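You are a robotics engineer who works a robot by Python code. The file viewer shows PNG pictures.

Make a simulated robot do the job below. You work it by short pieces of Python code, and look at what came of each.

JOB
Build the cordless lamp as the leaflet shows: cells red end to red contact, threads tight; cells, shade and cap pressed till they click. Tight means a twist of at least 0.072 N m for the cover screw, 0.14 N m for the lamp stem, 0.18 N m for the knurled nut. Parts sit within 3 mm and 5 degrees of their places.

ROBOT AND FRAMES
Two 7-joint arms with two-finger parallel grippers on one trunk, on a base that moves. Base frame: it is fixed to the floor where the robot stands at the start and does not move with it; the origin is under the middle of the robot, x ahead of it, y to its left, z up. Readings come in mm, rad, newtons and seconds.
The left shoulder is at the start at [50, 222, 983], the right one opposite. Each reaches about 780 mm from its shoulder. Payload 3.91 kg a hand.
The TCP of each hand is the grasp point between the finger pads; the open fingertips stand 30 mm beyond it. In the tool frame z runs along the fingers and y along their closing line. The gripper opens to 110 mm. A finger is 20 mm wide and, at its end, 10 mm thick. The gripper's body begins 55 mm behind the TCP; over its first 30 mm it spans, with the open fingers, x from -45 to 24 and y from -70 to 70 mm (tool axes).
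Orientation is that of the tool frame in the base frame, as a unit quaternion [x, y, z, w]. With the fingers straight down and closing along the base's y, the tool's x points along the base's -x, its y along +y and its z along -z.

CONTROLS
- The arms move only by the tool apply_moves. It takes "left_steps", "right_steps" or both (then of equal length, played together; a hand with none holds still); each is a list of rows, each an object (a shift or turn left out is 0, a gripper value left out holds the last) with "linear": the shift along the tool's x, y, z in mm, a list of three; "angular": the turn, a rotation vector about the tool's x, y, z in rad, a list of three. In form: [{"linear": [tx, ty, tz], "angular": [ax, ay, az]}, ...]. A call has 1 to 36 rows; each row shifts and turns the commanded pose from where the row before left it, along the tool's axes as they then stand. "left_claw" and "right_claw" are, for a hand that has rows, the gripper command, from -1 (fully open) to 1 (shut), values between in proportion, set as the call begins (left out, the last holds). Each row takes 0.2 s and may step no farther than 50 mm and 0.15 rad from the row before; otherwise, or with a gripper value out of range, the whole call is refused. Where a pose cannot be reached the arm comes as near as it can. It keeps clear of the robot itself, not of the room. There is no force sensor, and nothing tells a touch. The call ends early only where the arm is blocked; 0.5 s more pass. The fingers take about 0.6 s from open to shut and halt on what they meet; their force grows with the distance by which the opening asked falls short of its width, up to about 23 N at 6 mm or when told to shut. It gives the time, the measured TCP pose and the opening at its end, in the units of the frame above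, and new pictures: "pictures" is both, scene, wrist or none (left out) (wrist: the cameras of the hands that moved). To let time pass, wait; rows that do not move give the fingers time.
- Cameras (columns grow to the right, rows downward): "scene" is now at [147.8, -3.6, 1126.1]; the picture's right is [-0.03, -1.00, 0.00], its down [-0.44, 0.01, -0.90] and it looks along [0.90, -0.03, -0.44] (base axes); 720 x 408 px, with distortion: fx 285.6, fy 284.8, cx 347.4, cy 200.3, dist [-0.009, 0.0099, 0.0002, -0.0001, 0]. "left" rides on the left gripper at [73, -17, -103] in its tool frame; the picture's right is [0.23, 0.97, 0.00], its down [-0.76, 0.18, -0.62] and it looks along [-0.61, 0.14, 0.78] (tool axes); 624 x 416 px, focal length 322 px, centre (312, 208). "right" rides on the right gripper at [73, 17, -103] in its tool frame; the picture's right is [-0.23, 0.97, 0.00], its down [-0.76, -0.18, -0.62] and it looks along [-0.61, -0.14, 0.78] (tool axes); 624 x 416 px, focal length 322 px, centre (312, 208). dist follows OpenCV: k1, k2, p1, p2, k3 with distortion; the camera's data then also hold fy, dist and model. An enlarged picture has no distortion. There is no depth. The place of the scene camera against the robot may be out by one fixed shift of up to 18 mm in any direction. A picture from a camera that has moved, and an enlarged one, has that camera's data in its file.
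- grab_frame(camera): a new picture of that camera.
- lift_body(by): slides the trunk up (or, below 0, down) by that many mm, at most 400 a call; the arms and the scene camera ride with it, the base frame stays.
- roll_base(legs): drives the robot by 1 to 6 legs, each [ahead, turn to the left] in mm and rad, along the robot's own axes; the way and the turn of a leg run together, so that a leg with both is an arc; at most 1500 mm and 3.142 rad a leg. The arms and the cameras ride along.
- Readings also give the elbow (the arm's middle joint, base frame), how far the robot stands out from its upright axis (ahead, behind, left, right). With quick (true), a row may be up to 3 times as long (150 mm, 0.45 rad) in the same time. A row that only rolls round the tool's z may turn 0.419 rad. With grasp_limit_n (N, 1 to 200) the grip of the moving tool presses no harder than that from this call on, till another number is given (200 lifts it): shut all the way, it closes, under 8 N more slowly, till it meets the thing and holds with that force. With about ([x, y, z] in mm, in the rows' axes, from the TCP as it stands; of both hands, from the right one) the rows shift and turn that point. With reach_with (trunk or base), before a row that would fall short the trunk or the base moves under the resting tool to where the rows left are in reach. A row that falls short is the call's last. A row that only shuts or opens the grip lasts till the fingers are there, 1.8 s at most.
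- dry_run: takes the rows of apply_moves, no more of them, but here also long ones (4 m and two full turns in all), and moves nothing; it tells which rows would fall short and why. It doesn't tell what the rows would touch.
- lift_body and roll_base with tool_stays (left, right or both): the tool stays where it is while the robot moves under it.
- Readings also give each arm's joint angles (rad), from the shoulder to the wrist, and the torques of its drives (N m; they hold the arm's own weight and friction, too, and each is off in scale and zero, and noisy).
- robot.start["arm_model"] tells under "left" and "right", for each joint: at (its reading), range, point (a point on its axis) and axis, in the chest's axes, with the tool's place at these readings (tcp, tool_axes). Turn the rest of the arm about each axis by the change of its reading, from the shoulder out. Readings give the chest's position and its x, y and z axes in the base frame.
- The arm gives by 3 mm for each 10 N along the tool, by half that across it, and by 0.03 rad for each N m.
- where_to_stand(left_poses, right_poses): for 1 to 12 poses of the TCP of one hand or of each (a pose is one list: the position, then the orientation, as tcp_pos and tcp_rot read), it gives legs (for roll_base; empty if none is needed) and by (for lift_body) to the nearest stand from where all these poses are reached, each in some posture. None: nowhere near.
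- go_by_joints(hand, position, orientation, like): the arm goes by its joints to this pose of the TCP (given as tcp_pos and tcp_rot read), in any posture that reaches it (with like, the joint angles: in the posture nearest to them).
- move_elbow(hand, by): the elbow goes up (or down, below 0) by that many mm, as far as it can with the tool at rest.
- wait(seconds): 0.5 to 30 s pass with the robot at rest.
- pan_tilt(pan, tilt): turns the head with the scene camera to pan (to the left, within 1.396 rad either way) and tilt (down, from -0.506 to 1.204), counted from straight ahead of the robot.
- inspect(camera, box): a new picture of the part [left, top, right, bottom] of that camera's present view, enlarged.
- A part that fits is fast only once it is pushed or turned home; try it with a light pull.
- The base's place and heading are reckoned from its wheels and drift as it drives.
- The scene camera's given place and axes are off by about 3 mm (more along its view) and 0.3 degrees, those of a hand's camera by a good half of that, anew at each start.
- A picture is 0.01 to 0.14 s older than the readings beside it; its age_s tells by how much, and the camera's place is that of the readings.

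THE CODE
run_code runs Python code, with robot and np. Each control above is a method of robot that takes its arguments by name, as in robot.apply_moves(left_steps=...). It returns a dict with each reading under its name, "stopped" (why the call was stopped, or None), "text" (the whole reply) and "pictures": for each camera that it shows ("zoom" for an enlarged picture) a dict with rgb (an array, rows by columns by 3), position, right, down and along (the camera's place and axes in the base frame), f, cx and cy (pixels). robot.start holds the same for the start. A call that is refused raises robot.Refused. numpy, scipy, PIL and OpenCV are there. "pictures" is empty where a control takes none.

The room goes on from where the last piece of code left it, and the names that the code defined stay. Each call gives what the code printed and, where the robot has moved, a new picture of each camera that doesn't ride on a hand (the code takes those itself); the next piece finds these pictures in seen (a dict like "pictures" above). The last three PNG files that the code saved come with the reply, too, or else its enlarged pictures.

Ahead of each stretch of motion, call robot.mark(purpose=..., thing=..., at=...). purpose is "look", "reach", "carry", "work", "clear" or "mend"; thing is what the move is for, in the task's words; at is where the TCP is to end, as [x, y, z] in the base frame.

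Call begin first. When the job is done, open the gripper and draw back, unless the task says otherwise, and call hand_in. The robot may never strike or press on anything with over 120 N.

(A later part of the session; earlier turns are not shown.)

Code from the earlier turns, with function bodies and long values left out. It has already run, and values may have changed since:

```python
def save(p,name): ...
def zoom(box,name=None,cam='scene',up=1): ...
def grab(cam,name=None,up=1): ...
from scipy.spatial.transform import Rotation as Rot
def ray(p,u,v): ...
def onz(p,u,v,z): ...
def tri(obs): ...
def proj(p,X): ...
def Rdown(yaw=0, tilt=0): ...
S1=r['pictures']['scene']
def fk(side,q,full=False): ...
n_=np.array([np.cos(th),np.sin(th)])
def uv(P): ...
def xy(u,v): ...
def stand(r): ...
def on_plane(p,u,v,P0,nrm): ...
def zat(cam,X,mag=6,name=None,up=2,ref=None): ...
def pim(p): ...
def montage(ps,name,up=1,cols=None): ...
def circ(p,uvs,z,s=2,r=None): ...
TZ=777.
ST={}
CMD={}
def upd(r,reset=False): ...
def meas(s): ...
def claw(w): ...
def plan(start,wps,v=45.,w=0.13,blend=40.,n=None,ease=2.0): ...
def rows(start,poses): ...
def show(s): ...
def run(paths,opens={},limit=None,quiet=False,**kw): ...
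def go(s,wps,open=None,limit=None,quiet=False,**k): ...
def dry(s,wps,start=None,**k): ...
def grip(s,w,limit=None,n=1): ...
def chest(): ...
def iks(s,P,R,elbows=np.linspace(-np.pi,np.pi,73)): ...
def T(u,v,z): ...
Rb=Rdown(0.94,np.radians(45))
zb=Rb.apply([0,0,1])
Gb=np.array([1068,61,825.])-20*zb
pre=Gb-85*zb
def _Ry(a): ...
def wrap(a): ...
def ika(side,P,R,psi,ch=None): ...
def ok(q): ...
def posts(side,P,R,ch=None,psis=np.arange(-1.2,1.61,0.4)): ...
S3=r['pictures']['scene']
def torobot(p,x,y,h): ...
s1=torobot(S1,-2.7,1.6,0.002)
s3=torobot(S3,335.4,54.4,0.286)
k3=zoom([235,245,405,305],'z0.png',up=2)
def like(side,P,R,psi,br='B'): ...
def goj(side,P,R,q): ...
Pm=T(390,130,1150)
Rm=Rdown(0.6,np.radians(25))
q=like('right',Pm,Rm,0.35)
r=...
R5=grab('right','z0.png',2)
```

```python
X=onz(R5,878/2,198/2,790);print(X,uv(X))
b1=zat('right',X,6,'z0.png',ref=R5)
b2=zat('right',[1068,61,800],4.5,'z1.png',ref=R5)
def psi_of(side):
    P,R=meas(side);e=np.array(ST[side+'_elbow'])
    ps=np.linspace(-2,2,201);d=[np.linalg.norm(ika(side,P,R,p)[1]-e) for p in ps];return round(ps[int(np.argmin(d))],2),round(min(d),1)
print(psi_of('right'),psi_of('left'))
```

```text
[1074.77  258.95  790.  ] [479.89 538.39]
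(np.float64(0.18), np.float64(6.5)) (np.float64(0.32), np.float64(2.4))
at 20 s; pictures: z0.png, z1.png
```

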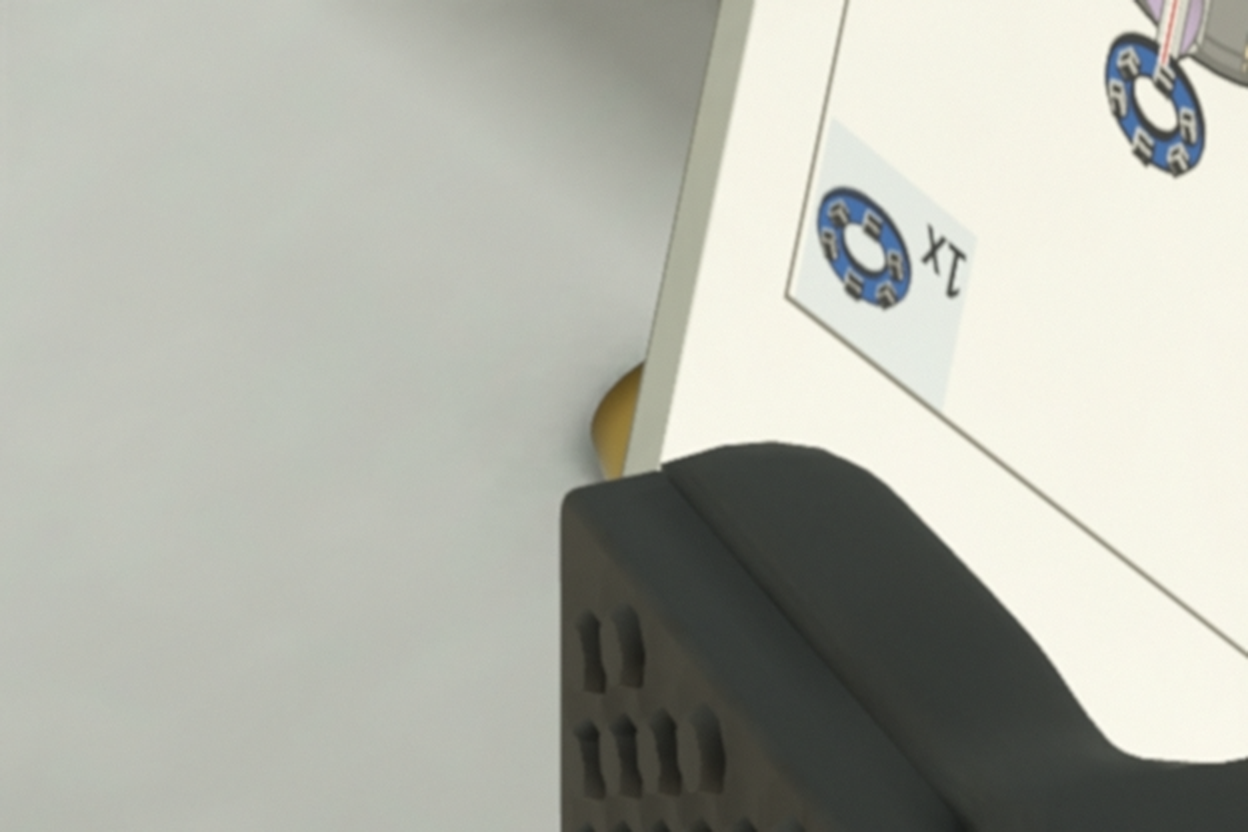

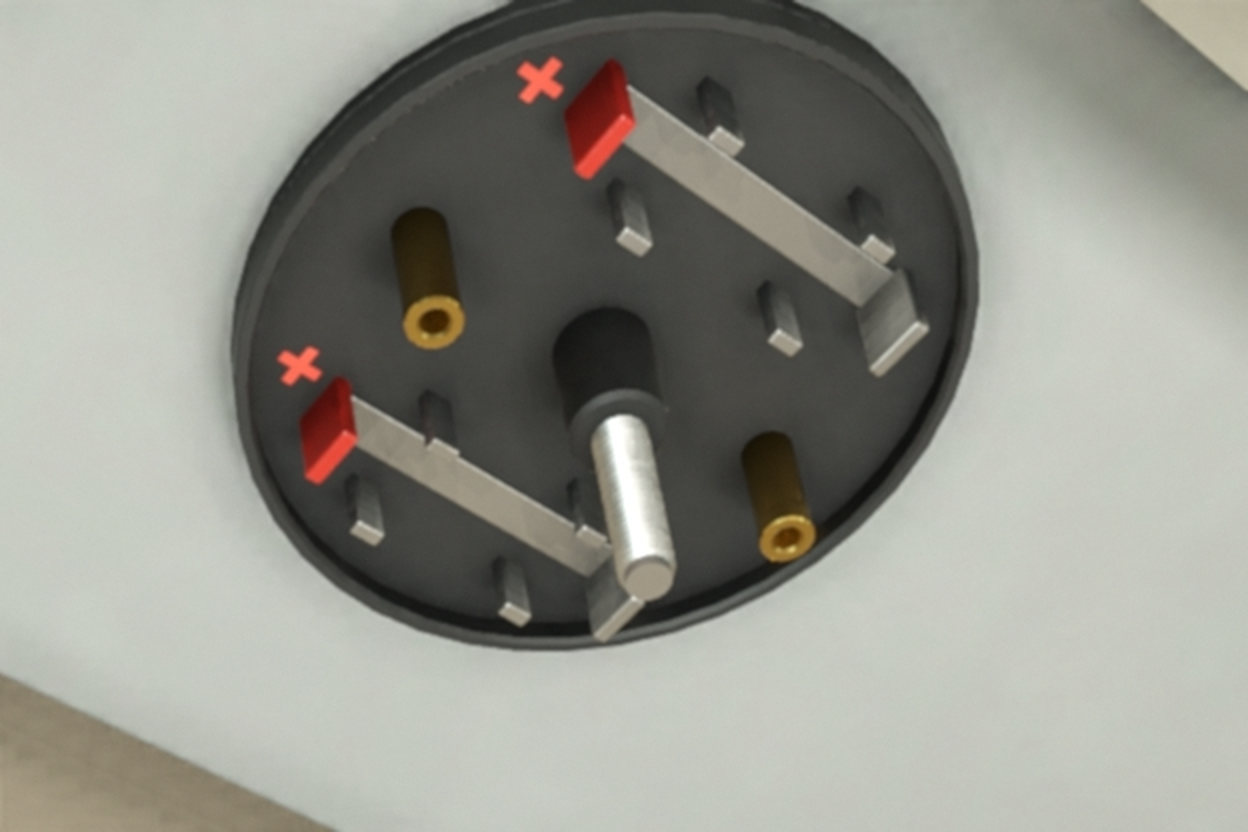

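```python
w1_=(T(485,215,985),Rdown(0.92,np.radians(43)))
dry('right',[w1_,(pre,Rb),(Gb,Rb)],blend=60)
r=go('right',[w1_],open=50)
print(psi_of('right'),uv(ST['right_elbow']))
R6=grab('right','z0.png',2)
```

```text
11 every row is in reach
{"right joints allow a turn about the tool's z of": [3.665, -2.618]}
right tcp [992.4 -53.2 985.1] err [-0.34  0.71  0.1 ] rot err(mrad) [ 1.59  3.95 -0.7 ] open 49.5 q [ 1.9   0.97 -2.02  1.45  2.01 -0.7  -0.34] tau [12.38 -1.66  7.19 -0.49  0.    0.72 -0.01] elbow [ 684.6 -326.4 1163.2]
(np.float64(0.26), np.float64(1.9)) [ 261.47 -130.31]
at 22 s; pictures: scene, z0.png
```

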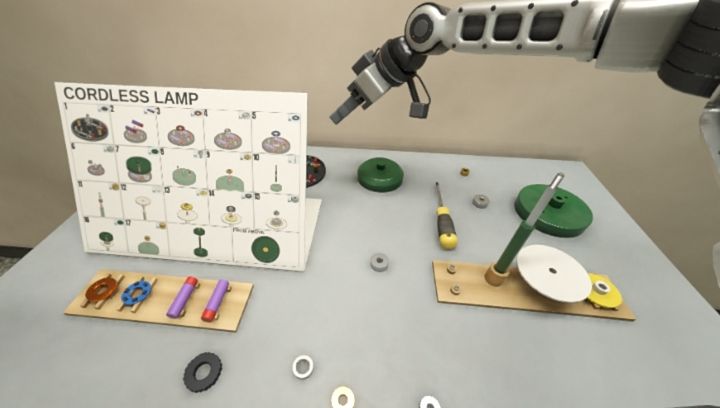

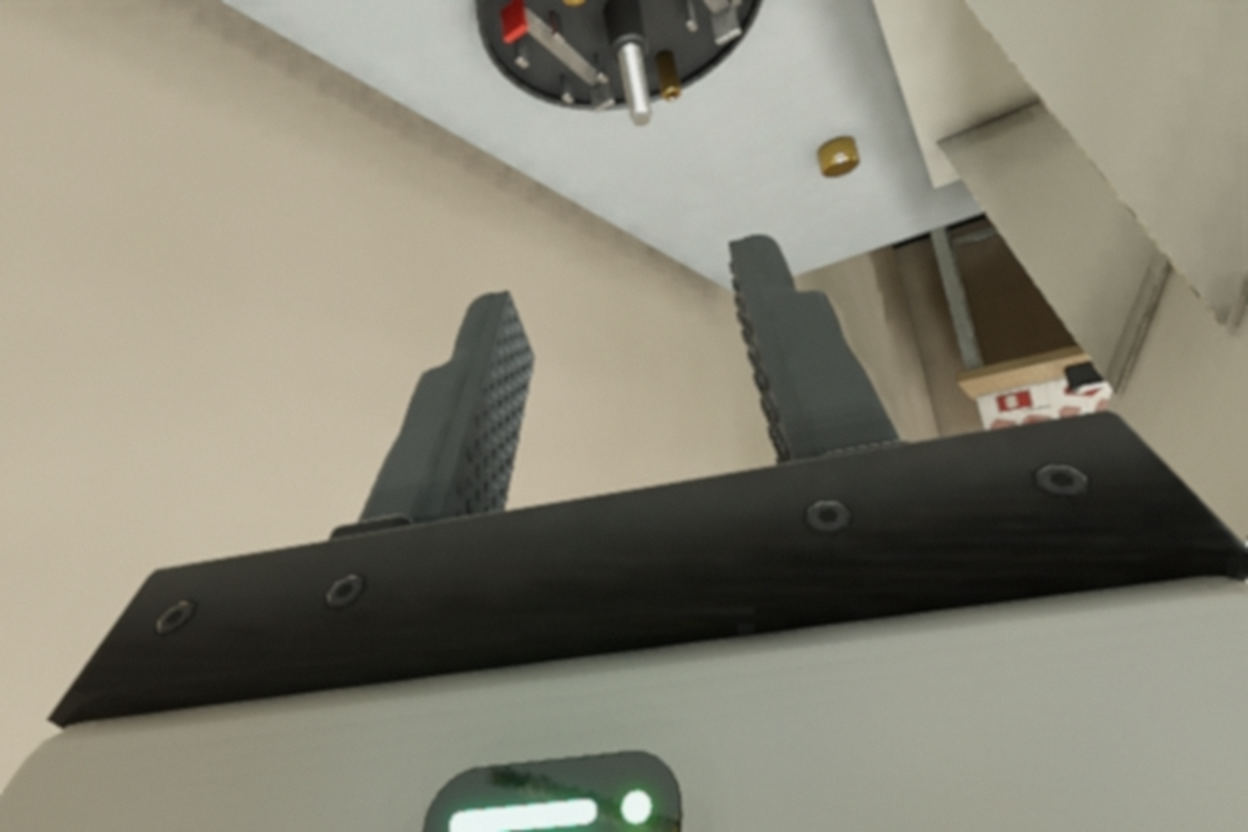

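```python
b3=zat('right',[1068,61,830],4.5,'z0.png',ref=R6)
X=onz(R6,838/2,165/2,797);print(X,uv(X))
b4=zat('right',X,6,'z1.png',ref=R6)
S5=grab('scene')
b5=zoom([320,0,480,130],'z2.png',up=2)
```

```text
[1076.56  265.41  797.  ] [479.88 545.1 ]
at 22 s; pictures: z0.png, z1.png, z2.png
```

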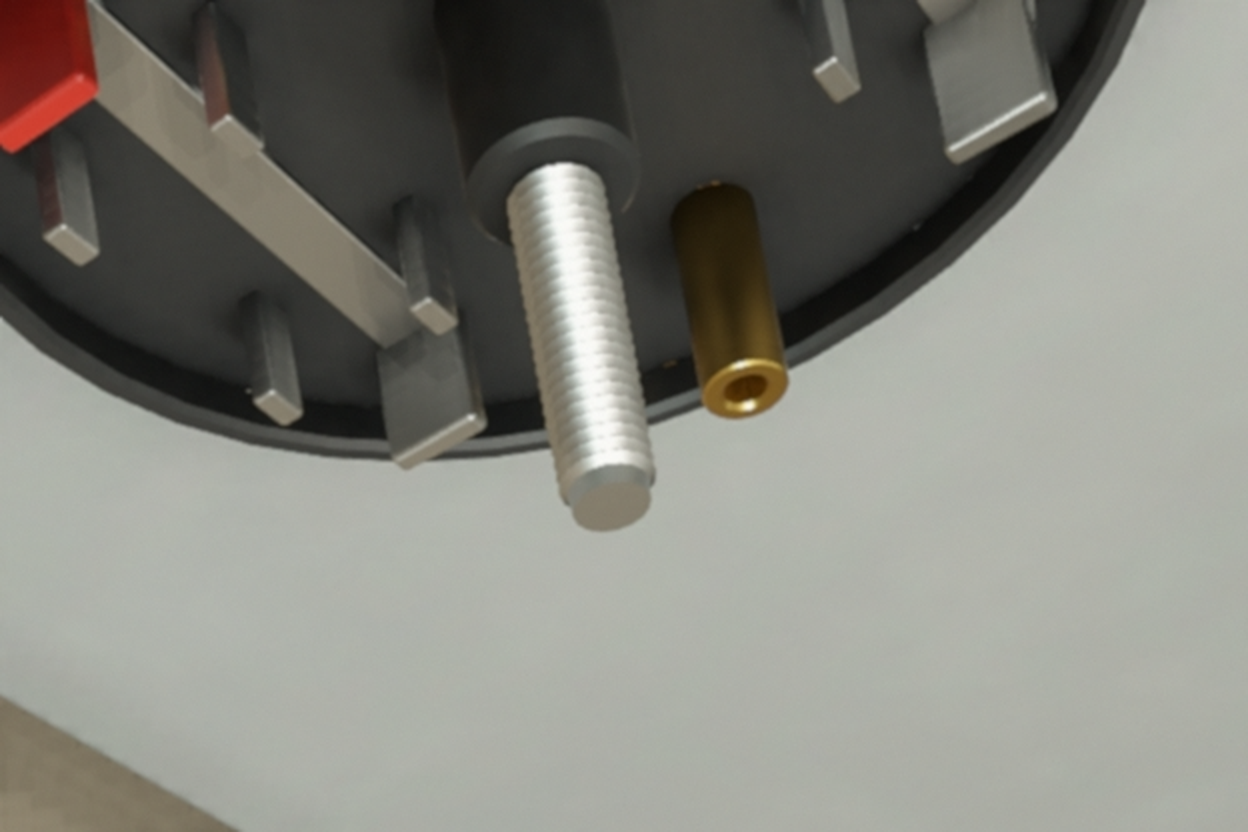

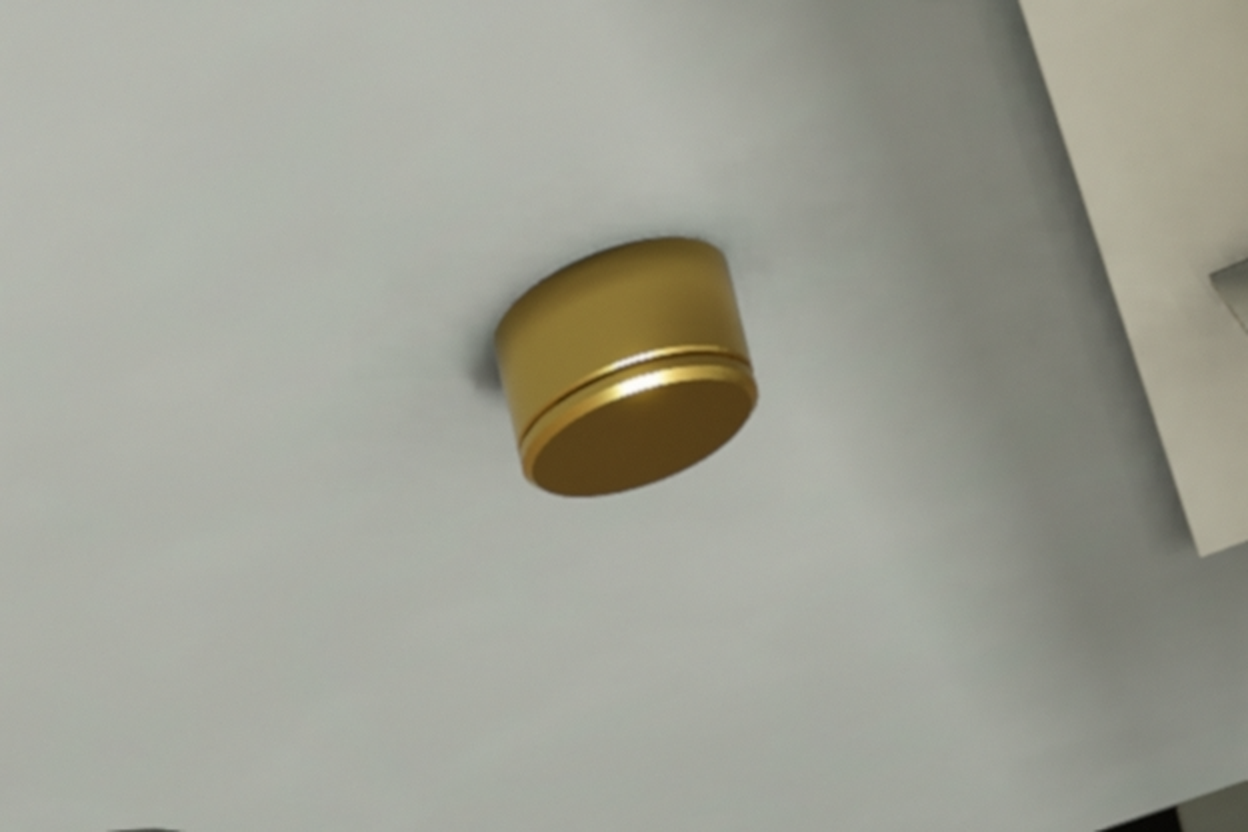

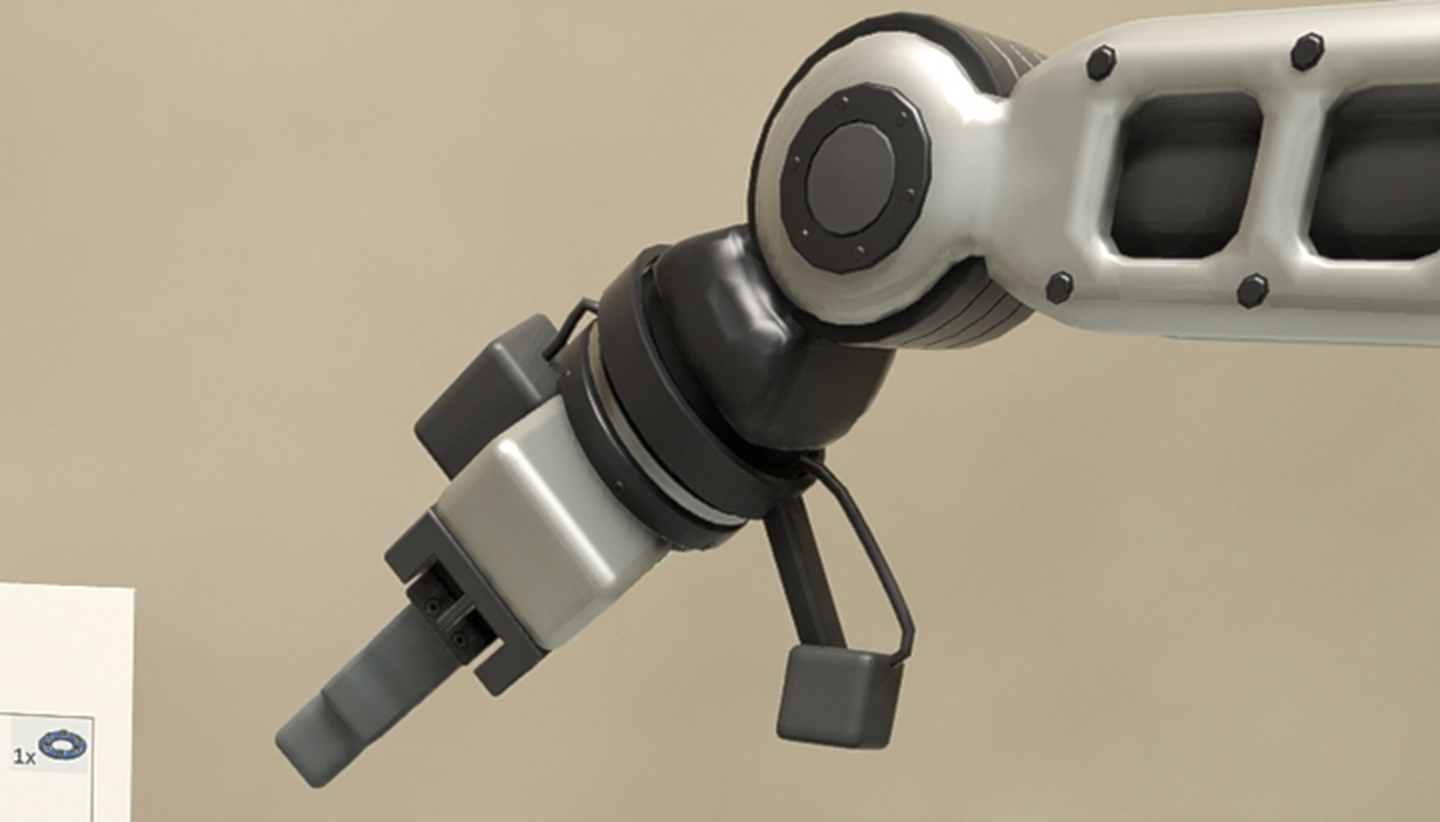

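```python
def t2(*obs): return tri([(p,u/2,v/2) for p,u,v in obs])
stud,e=t2((b2,648,578),(b3,611,506));print(stud,e)
so,e=t2((b2,787,538),(b3,745,388));print(so,e,np.linalg.norm((so-stud)[:2]))
print(onz(b2,434/2,321/2,so[2]))
capc=circ(b4,[(497,330),(540,283),(600,254),(670,238),(720,248)],TZ);print('cap',capc,uv(capc[0]))
Gb=np.r_[stud[:2],stud[2]-17]-20*zb
pre=Gb-55*zb
r=go('right',[(pre,Rb)],v=35)
print(psi_of('right'),uv(ST['right_elbow']))
R7=grab('right','z0.png',2)
b6=zat('right',stud-[0,0,20],2.2,'z1.png',ref=R7)
```

```text
[1070.24   60.23  838.08] [0.71, 0.71]
[1082.17  101.9   801.68] [0.54, 0.54] 43.349911733038155
[1059.77   20.52  801.68]
cap (array([1080.67,  278.79]), 13.58, 0.09) [480.23 559.09]
{"right joints allow a turn about the tool's z of": [3.84, -2.443]}
right tcp [1037.6   18.9  874.2] err [-1.36  1.5   0.08] rot err(mrad) [ 0.32  2.88 -0.05] open 49.5 q [ 1.54  0.66 -1.91  1.06  2.13 -0.51 -0.55] tau [14.12  0.84  6.24 -0.7   0.03  0.71 -0.04] elbow [ 735.3 -242.2 1097.3]
(np.float64(0.3), np.float64(4.2)) [287.67 -35.57]
at 24 s; pictures: scene, z0.png, z1.png
```

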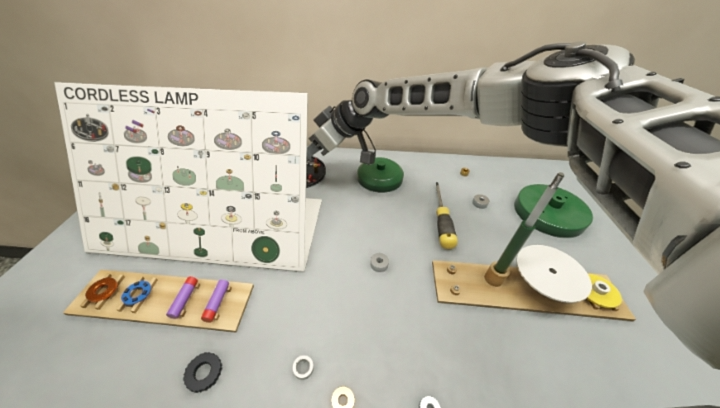

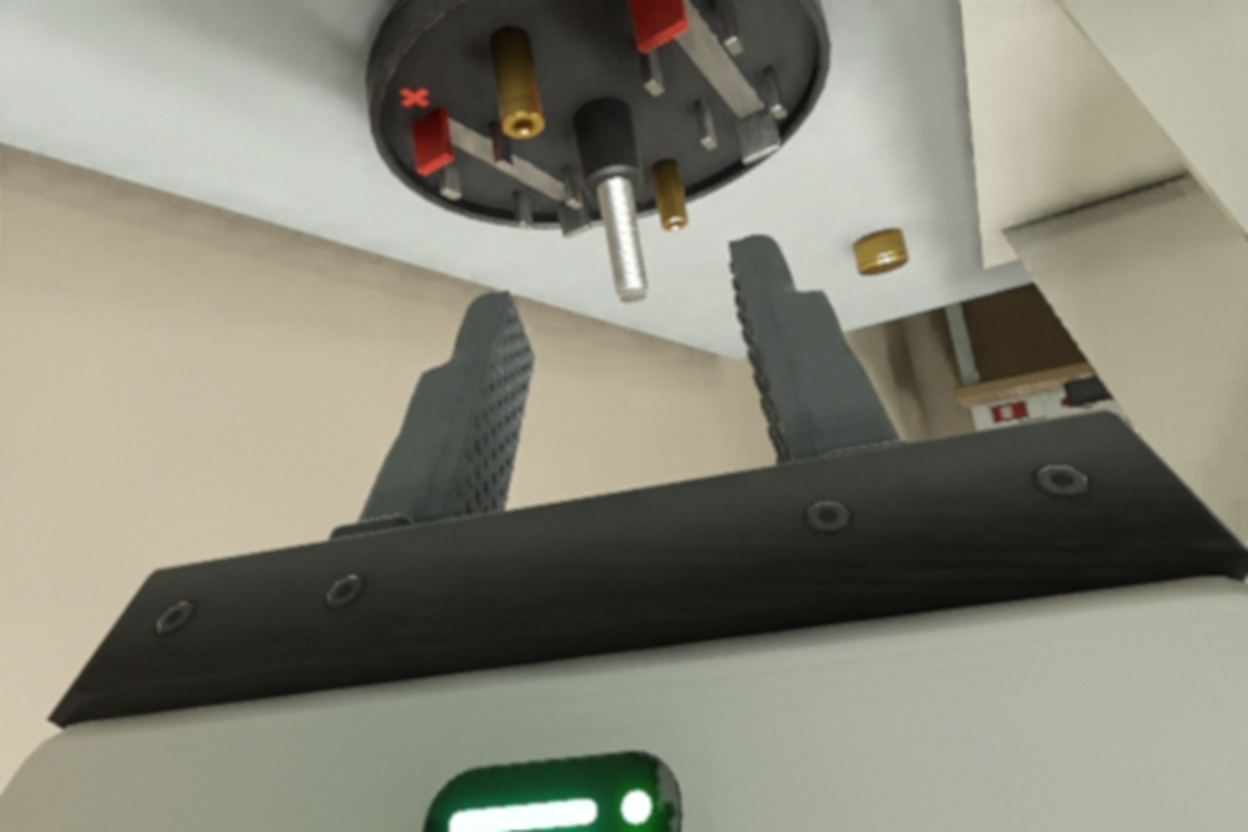

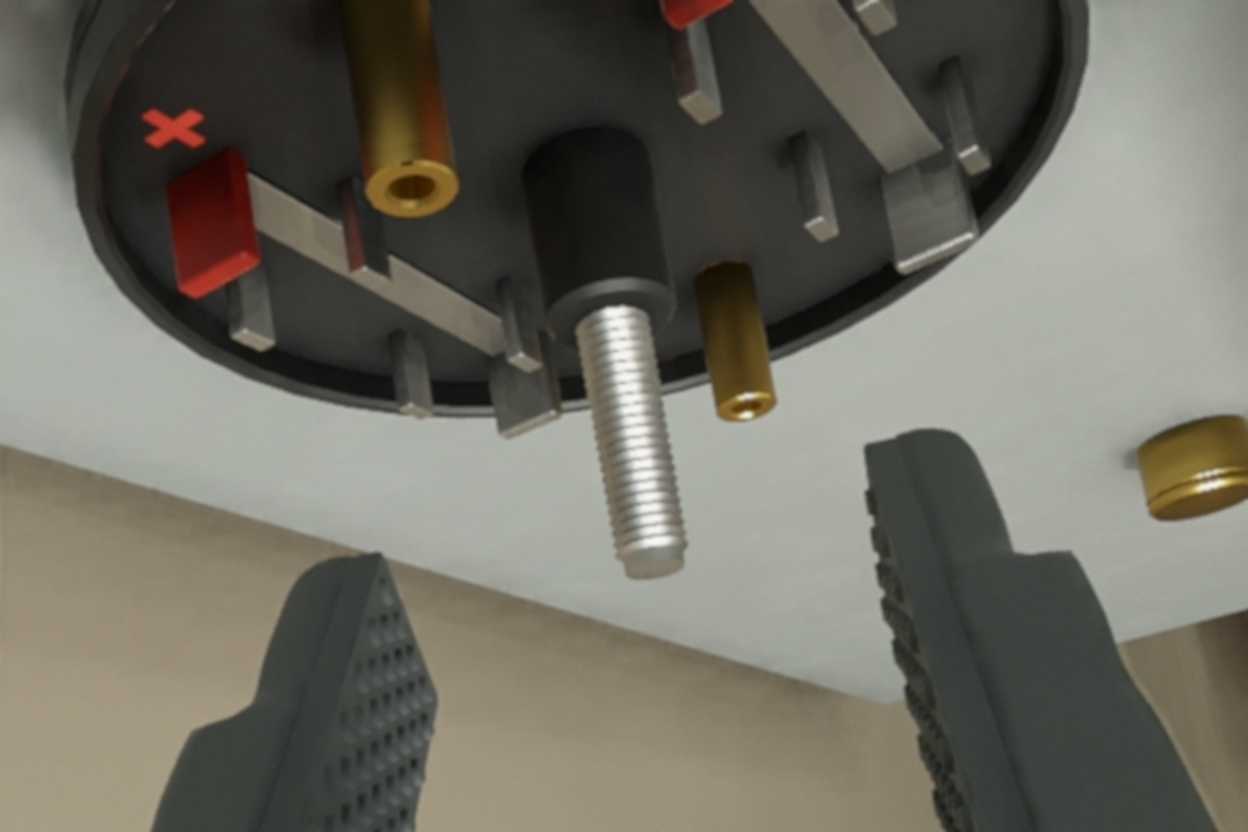

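```python
stud,e=t2((b2,648,578),(b3,611,506),(b6,654,567));print(stud,e)
so1,e=t2((b2,787,538),(b3,745,388),(b6,745,405));print(so1,e)
so2,e=t2((b2,434,321),(b6,411,188));print(so2,e,np.linalg.norm(so1-so2),(so1+so2)/2)
Gb=np.r_[stud[:2],stud[2]-16]-20*zb
err=meas('right')[0]-CMD['right'][0]
r=go('right',[(Gb-err,Rb)],v=20)
print(meas('right')[0]-Gb,psi_of('right'),uv(ST['right_elbow']))
b7=zat('right',stud-[0,0,20],2.2,'z1.png')
```

```text
[1069.23   59.44  839.22] [0.65, 0.88, 0.33]
[1080.69  100.35  803.69] [0.65, 0.72, 0.33]
[1056.58   18.31  806.55] [0.16, 0.16] 85.56002859685849 [1068.64   59.33  805.12]
{"right joints allow a turn about the tool's z of": [4.014, -2.269]}
right tcp [1060.7   47.5  836.2] err [-1.55  0.98 -1.08] rot err(mrad) [-3.19  4.02  0.43] open 49.5 q [ 1.39  0.47 -1.78  0.74  2.2  -0.57 -0.73] tau [15.91  1.68  5.15 -0.17  0.13  0.63  0.  ] elbow [ 736.8 -188.5 1057.6]
[-0.19 -0.52 -1.16] (np.float64(0.2), np.float64(5.1)) [274.67  16.55]
at 25 s; pictures: scene, z1.png
```

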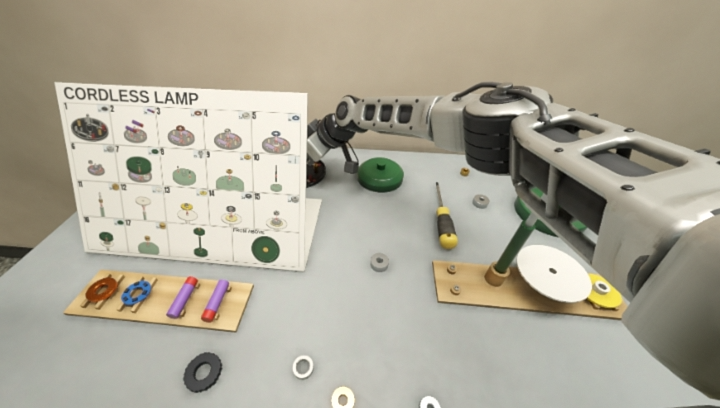

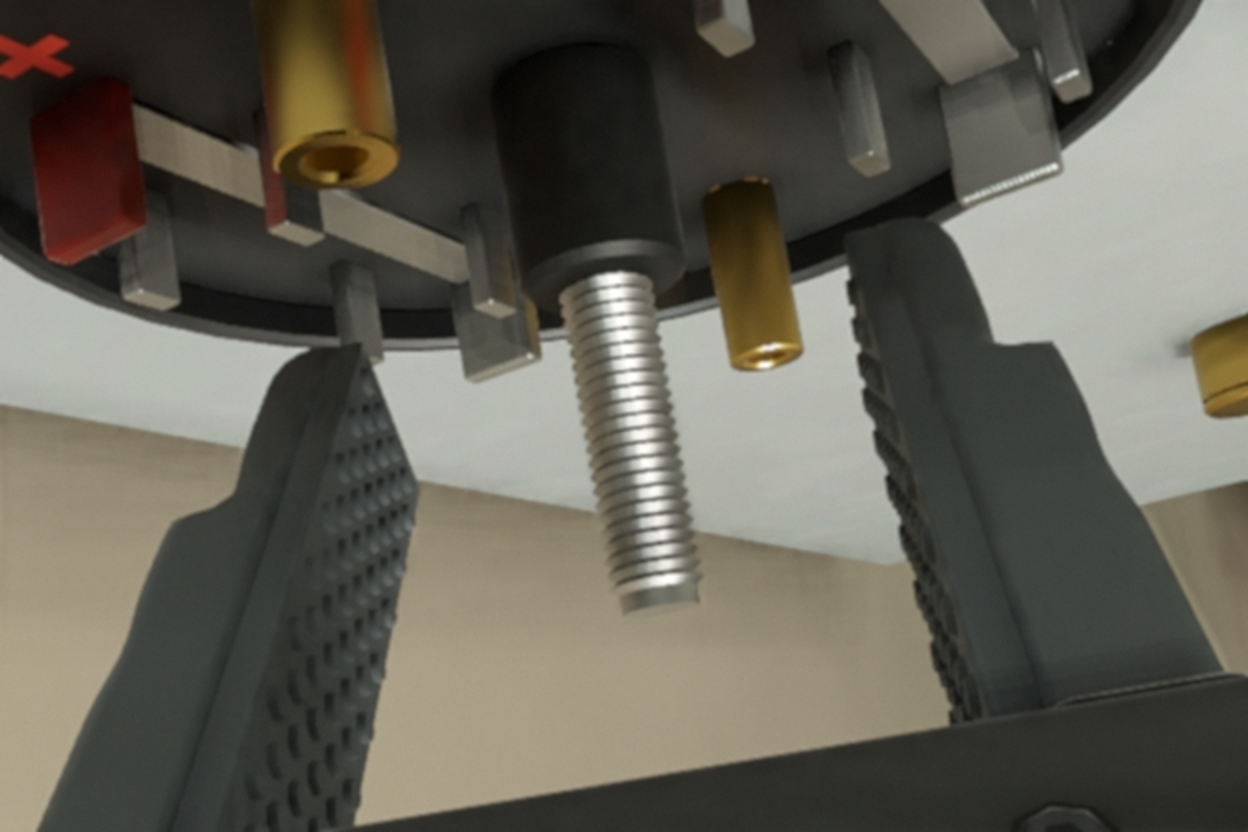

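```python
r=grip('right',0)
Pg,Rg=meas('right'); Pc=CMD['right'][0].copy()
b8=zat('right',stud-[0,0,20],2.2,'z0.png')
robot.mark(purpose='carry',thing='lamp base plate',at=[float(x) for x in T(175,157,836)])
wp=[(Pc+[0,0,30]-8*np.r_[zb[:2],0],Rb),(T(500,260,925),Rb)]
dry('right',wp,v=25,blend=25)
r=go('right',wp,v=25,blend=25)
print(psi_of('right'),uv(ST['right_elbow']))
b9=zat('right',meas('right')[0]+20*zb-[0,0,4],2.2,'z1.png')
```

```text
{"right joints allow a turn about the tool's z of": [4.014, -2.269]}
right tcp [1060.6   47.6  836.4] err [-1.65  1.08 -0.88] rot err(mrad) [-2.01  1.7   0.92] open 8.7 q [ 1.39  0.47 -1.78  0.75  2.19 -0.56 -0.72] tau [15.52  1.71  5.12 -0.21  0.19  0.53 -0.01] elbow [ 739.3 -187.9 1060.2]
7 every row is in reach
{"right joints allow a turn about the tool's z of": [3.84, -2.618]}
right tcp [1020.4  -14.9  925.3] err [ 1.11 -0.3   0.3 ] rot err(mrad) [-1.68  2.72 -1.57] open 8.7 q [ 1.7   0.82 -1.97  1.26  2.08 -0.57 -0.45] tau [13.85 -0.63  7.15 -0.98  0.24  0.72 -0.09] elbow [ 715.4 -286.3 1133.2]
(np.float64(0.32), np.float64(1.7)) [280.36 -83.4 ]
at 28 s; pictures: scene, z0.png, z1.png
```

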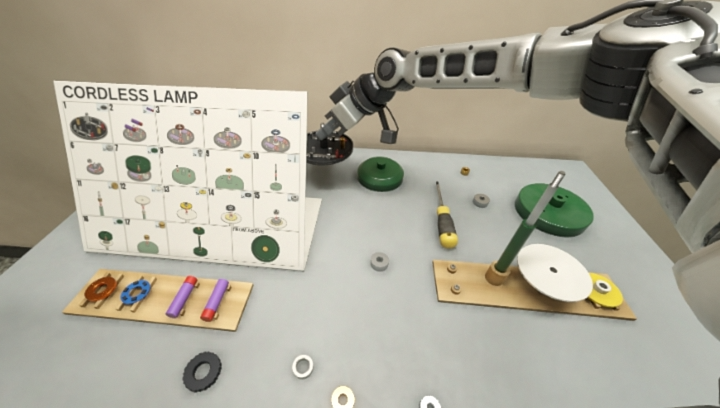

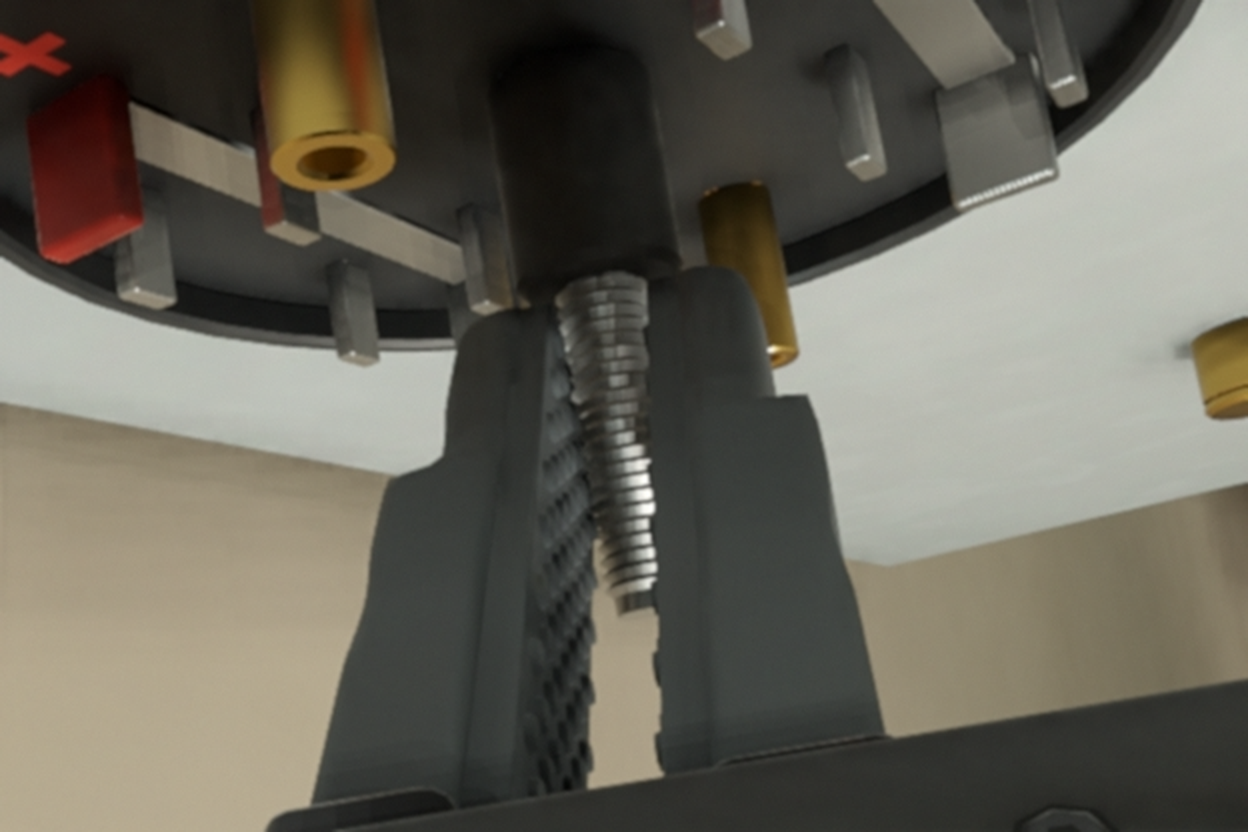

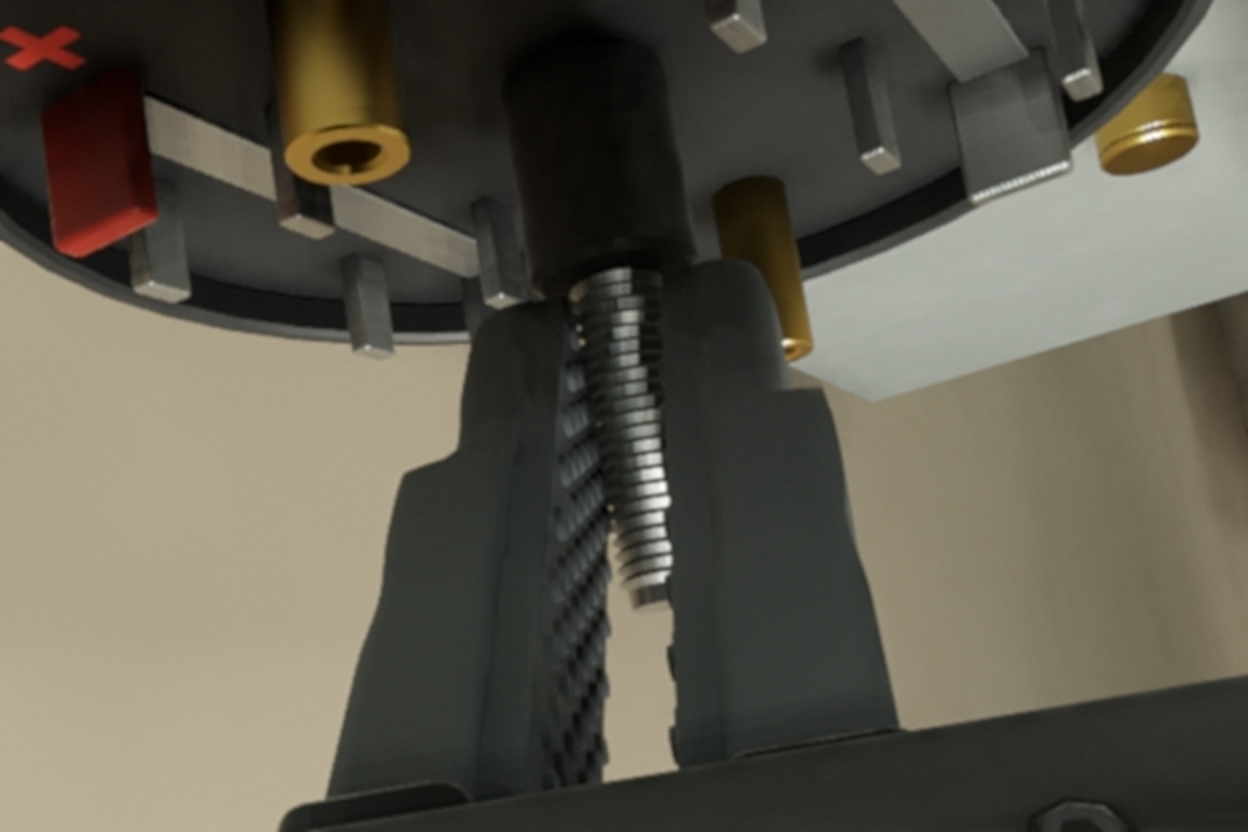

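```python
wp=[(T(385,160,960),Rb)]
dry('right',wp,v=35)
r=go('right',wp,v=35)
print(psi_of('right'),uv(ST['right_elbow']))
r=upd(robot.roll_base(legs=[[0,-0.258]],tool_stays='right'),True); print(r['text'])
print(psi_of('right'),uv(ST['right_elbow']))
A_=xy(178,168)
PA=np.r_[A_,0]+(Pg-np.r_[stud[:2],0]); print(PA)
posts('right',PA,Rb,psis=[0,0.3,0.6])
dry('right',[(PA+[0,0,60],Rb),(PA,Rb)],v=35)
```

```text
7 every row is in reach
{"right joints allow a turn about the tool's z of": [3.142, -2.967]}
right tcp [880.7 -80.7 959.9] err [-0.93 -0.7  -0.1 ] rot err(mrad) [1.28 3.37 2.28] open 8.7 q [ 2.01  1.32 -2.14  1.98  1.66 -0.62 -0.06] tau [ 7.98 -2.59  8.15 -0.31  0.08  0.87 -0.09] elbow [ 612.9 -402.7 1142. ]
(np.float64(0.16), np.float64(4.5)) [ 212.93 -223.07]
clock: 32.6
left_tcp_pos: [719.5, 183.3, 1272.1]
left_tcp_rot: [-0.01, 1.0, 0.001, 0.0]
left_opening: 110.1
left_joint angles: [2.454, 0.426, -1.691, 1.278, -0.836, 2.021, -2.169]
left_joint torques: [8.58, 0.56, 2.95, -1.64, -0.06, -0.07, 0.02]
left_elbow: [560.0, 380.6, 1326.0]
right_tcp_pos: [879.5, -80.7, 959.0]
right_tcp_rot: [-0.414, 0.826, 0.173, 0.341]
right_opening: 8.7
right_joint angles: [1.857, 0.871, -2.012, 1.742, 1.857, -0.546, -0.187]
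right_joint torques: [12.81, -0.71, 7.57, -0.48, 0.06, 0.89, -0.04]
right_elbow: [599.1, -386.2, 1158.1]
trunk travel left (down, up): [-353.0, 130.0]
robot x, y, heading: [335.6, 48.7, 0.021]
stands out: [570.0, 293.0, 394.0, 510.0]
chest position: [338.9, 48.9, 1109.7]
chest axes: [[0.9997, 0.0224, -0.0001], [-0.0224, 0.9997, -0.0002], [0.0001, 0.0002, 1.0]]
head pan, tilt: [-0.452, 0.749]
(np.float64(0.26), np.float64(3.0)) [ 195.2  -210.89]
[675.78 -28.48 836.4 ]
0 elb [ 155. -252. 1034.] [ 1.12  1.04 -1.74  2.41  0.46 -0.75  0.81] | [ 1.12  1.04 -1.74  2.41 -2.68  0.75 -2.34]
0.3 elb [ 190. -222. 1099.] [ 1.58  0.92 -2.23  2.41  0.24 -0.65  1.22]
0.6 elb [ 211. -174. 1158.] [ 1.85  0.72 -2.56  2.41 -0.05 -0.63  1.7 ]
10 every row is in reach
at 33 s; pictures: scene
```

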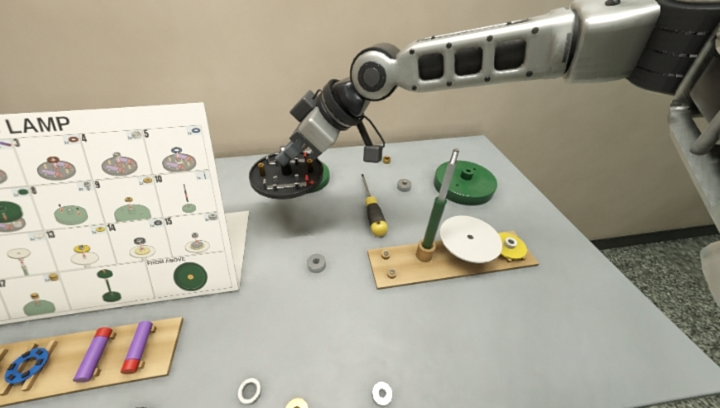

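```python
SOFF=np.array([-2.5,-8.3,-2.8])
def sfix(p):
    q=dict(p);q['position']=np.array(p['position'])+Rot.from_euler('z',ST['robot x, y, heading'][2]).apply(SOFF);return q
S6=sfix(grab('scene'))
for nm,(u,v,z) in {'w1':(316.5,262,789),'white':(249,391,786),'nut':(382,393,790),'stemtop':(456,151,1016),'screwA':(384.5,254,795),'screwB':(391,273,795)}.items():
    X=onz(S6,u,v,z);print(nm,X,uv(X),np.linalg.norm(X[:2]-A_))
r=go('right',[(np.r_[PA[:2],950]+np.r_[n_*25,0],Rb),(PA+[0,0,30],Rb)],v=35,blend=60)
print(psi_of('right'),uv(ST['right_elbow']))
r=upd(robot.pan_tilt(pan=-0.2,tilt=0.95))
R8=grab('right','z0.png',2)
```

```text
w1 [760.29 -73.06 789.  ] [266.26 134.06] 94.56177440660731
white [609.78  75.35 786.  ] [ 81.38 236.53] 118.4531375617045
nut [535.14 -80.26 790.  ] [51.33 66.58] 162.26547667910117
stemtop [ 691.22 -257.77 1016.  ] [249.39 -62.42] 241.23023439093294
screwA [ 721.07 -190.72  795.  ] [260.12  10.18] 177.90721589953097
screwB [ 681.58 -180.79  795.  ] [219.41   9.13] 164.18217072836651
{"right joints allow a turn about the tool's z of": [3.491, -4.538]}
right tcp [675.1 -29.6 864.8] err [-0.68 -1.12 -1.6 ] rot err(mrad) [ 1.99 -0.41 -0.74] open 8.6 q [ 1.55  1.   -2.09  2.46  0.43 -0.69  1.04] tau [ 8.24  0.25  5.66  2.07 -0.45  0.53 -0.13] elbow [ 574.  -410.5 1098.5]
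(np.float64(0.2), np.float64(3.3)) [ 177.56 -241.05]
at 36 s; pictures: scene, z0.png
```

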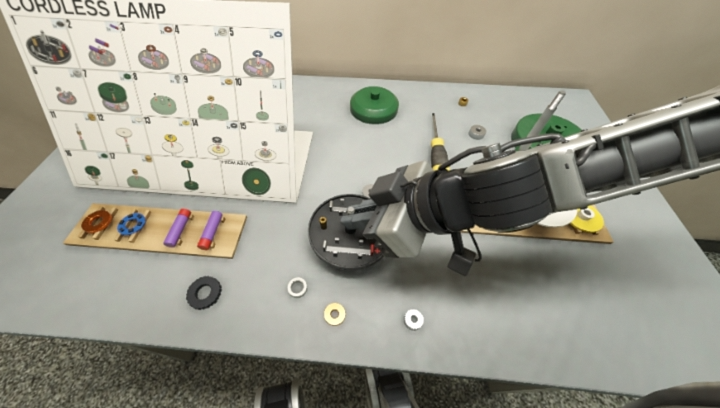

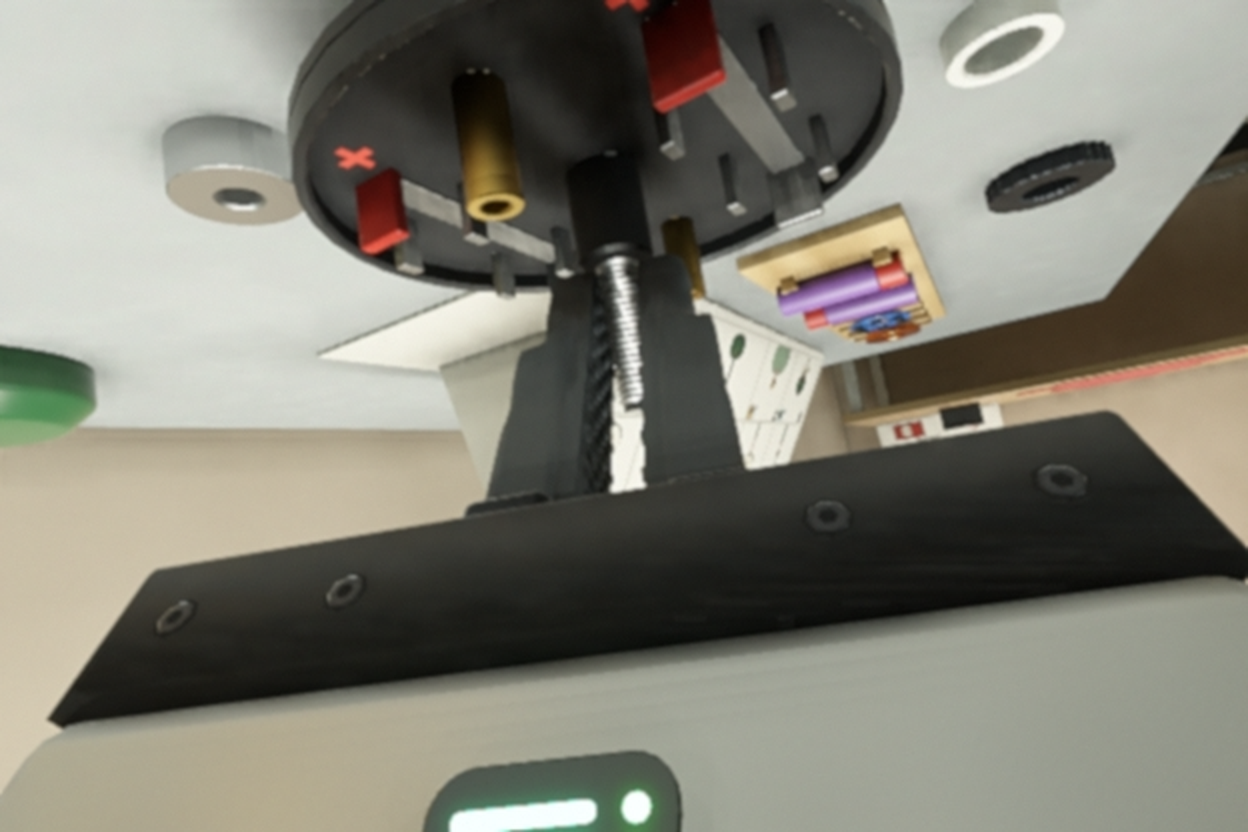

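```python
A_=xy(173,168)
PA=np.r_[A_,0]+(Pg-np.r_[stud[:2],0])
err=meas('right')[0]-CMD['right'][0]
r=go('right',[(PA-err+[0,0,0.2],Rb)],v=12)
print(meas('right')[0]-PA)
b10=zat('right',meas('right')[0]+20*zb-[0,0,4],2.2,'z1.png')
S7=sfix(grab('scene'));b11=zat('scene',np.r_[A_,790],4,'z2.png')
```

```text
{"right joints allow a turn about the tool's z of": [3.665, -4.712]}
right tcp [671.2 -27.2 838.3] err [ 0.06 -0.99 -0.1 ] rot err(mrad) [ 3.51 -1.71 -2.73] open 8.6 q [ 1.42  0.97 -2.08  2.42  0.3  -0.69  1.08] tau [ 7.62  1.85  5.67  3.56 -0.61  0.43  0.  ] elbow [ 579.3 -404.6 1075.8]
[ 0.24 -0.07  1.9 ]
at 37 s; pictures: scene, z1.png, z2.png
```

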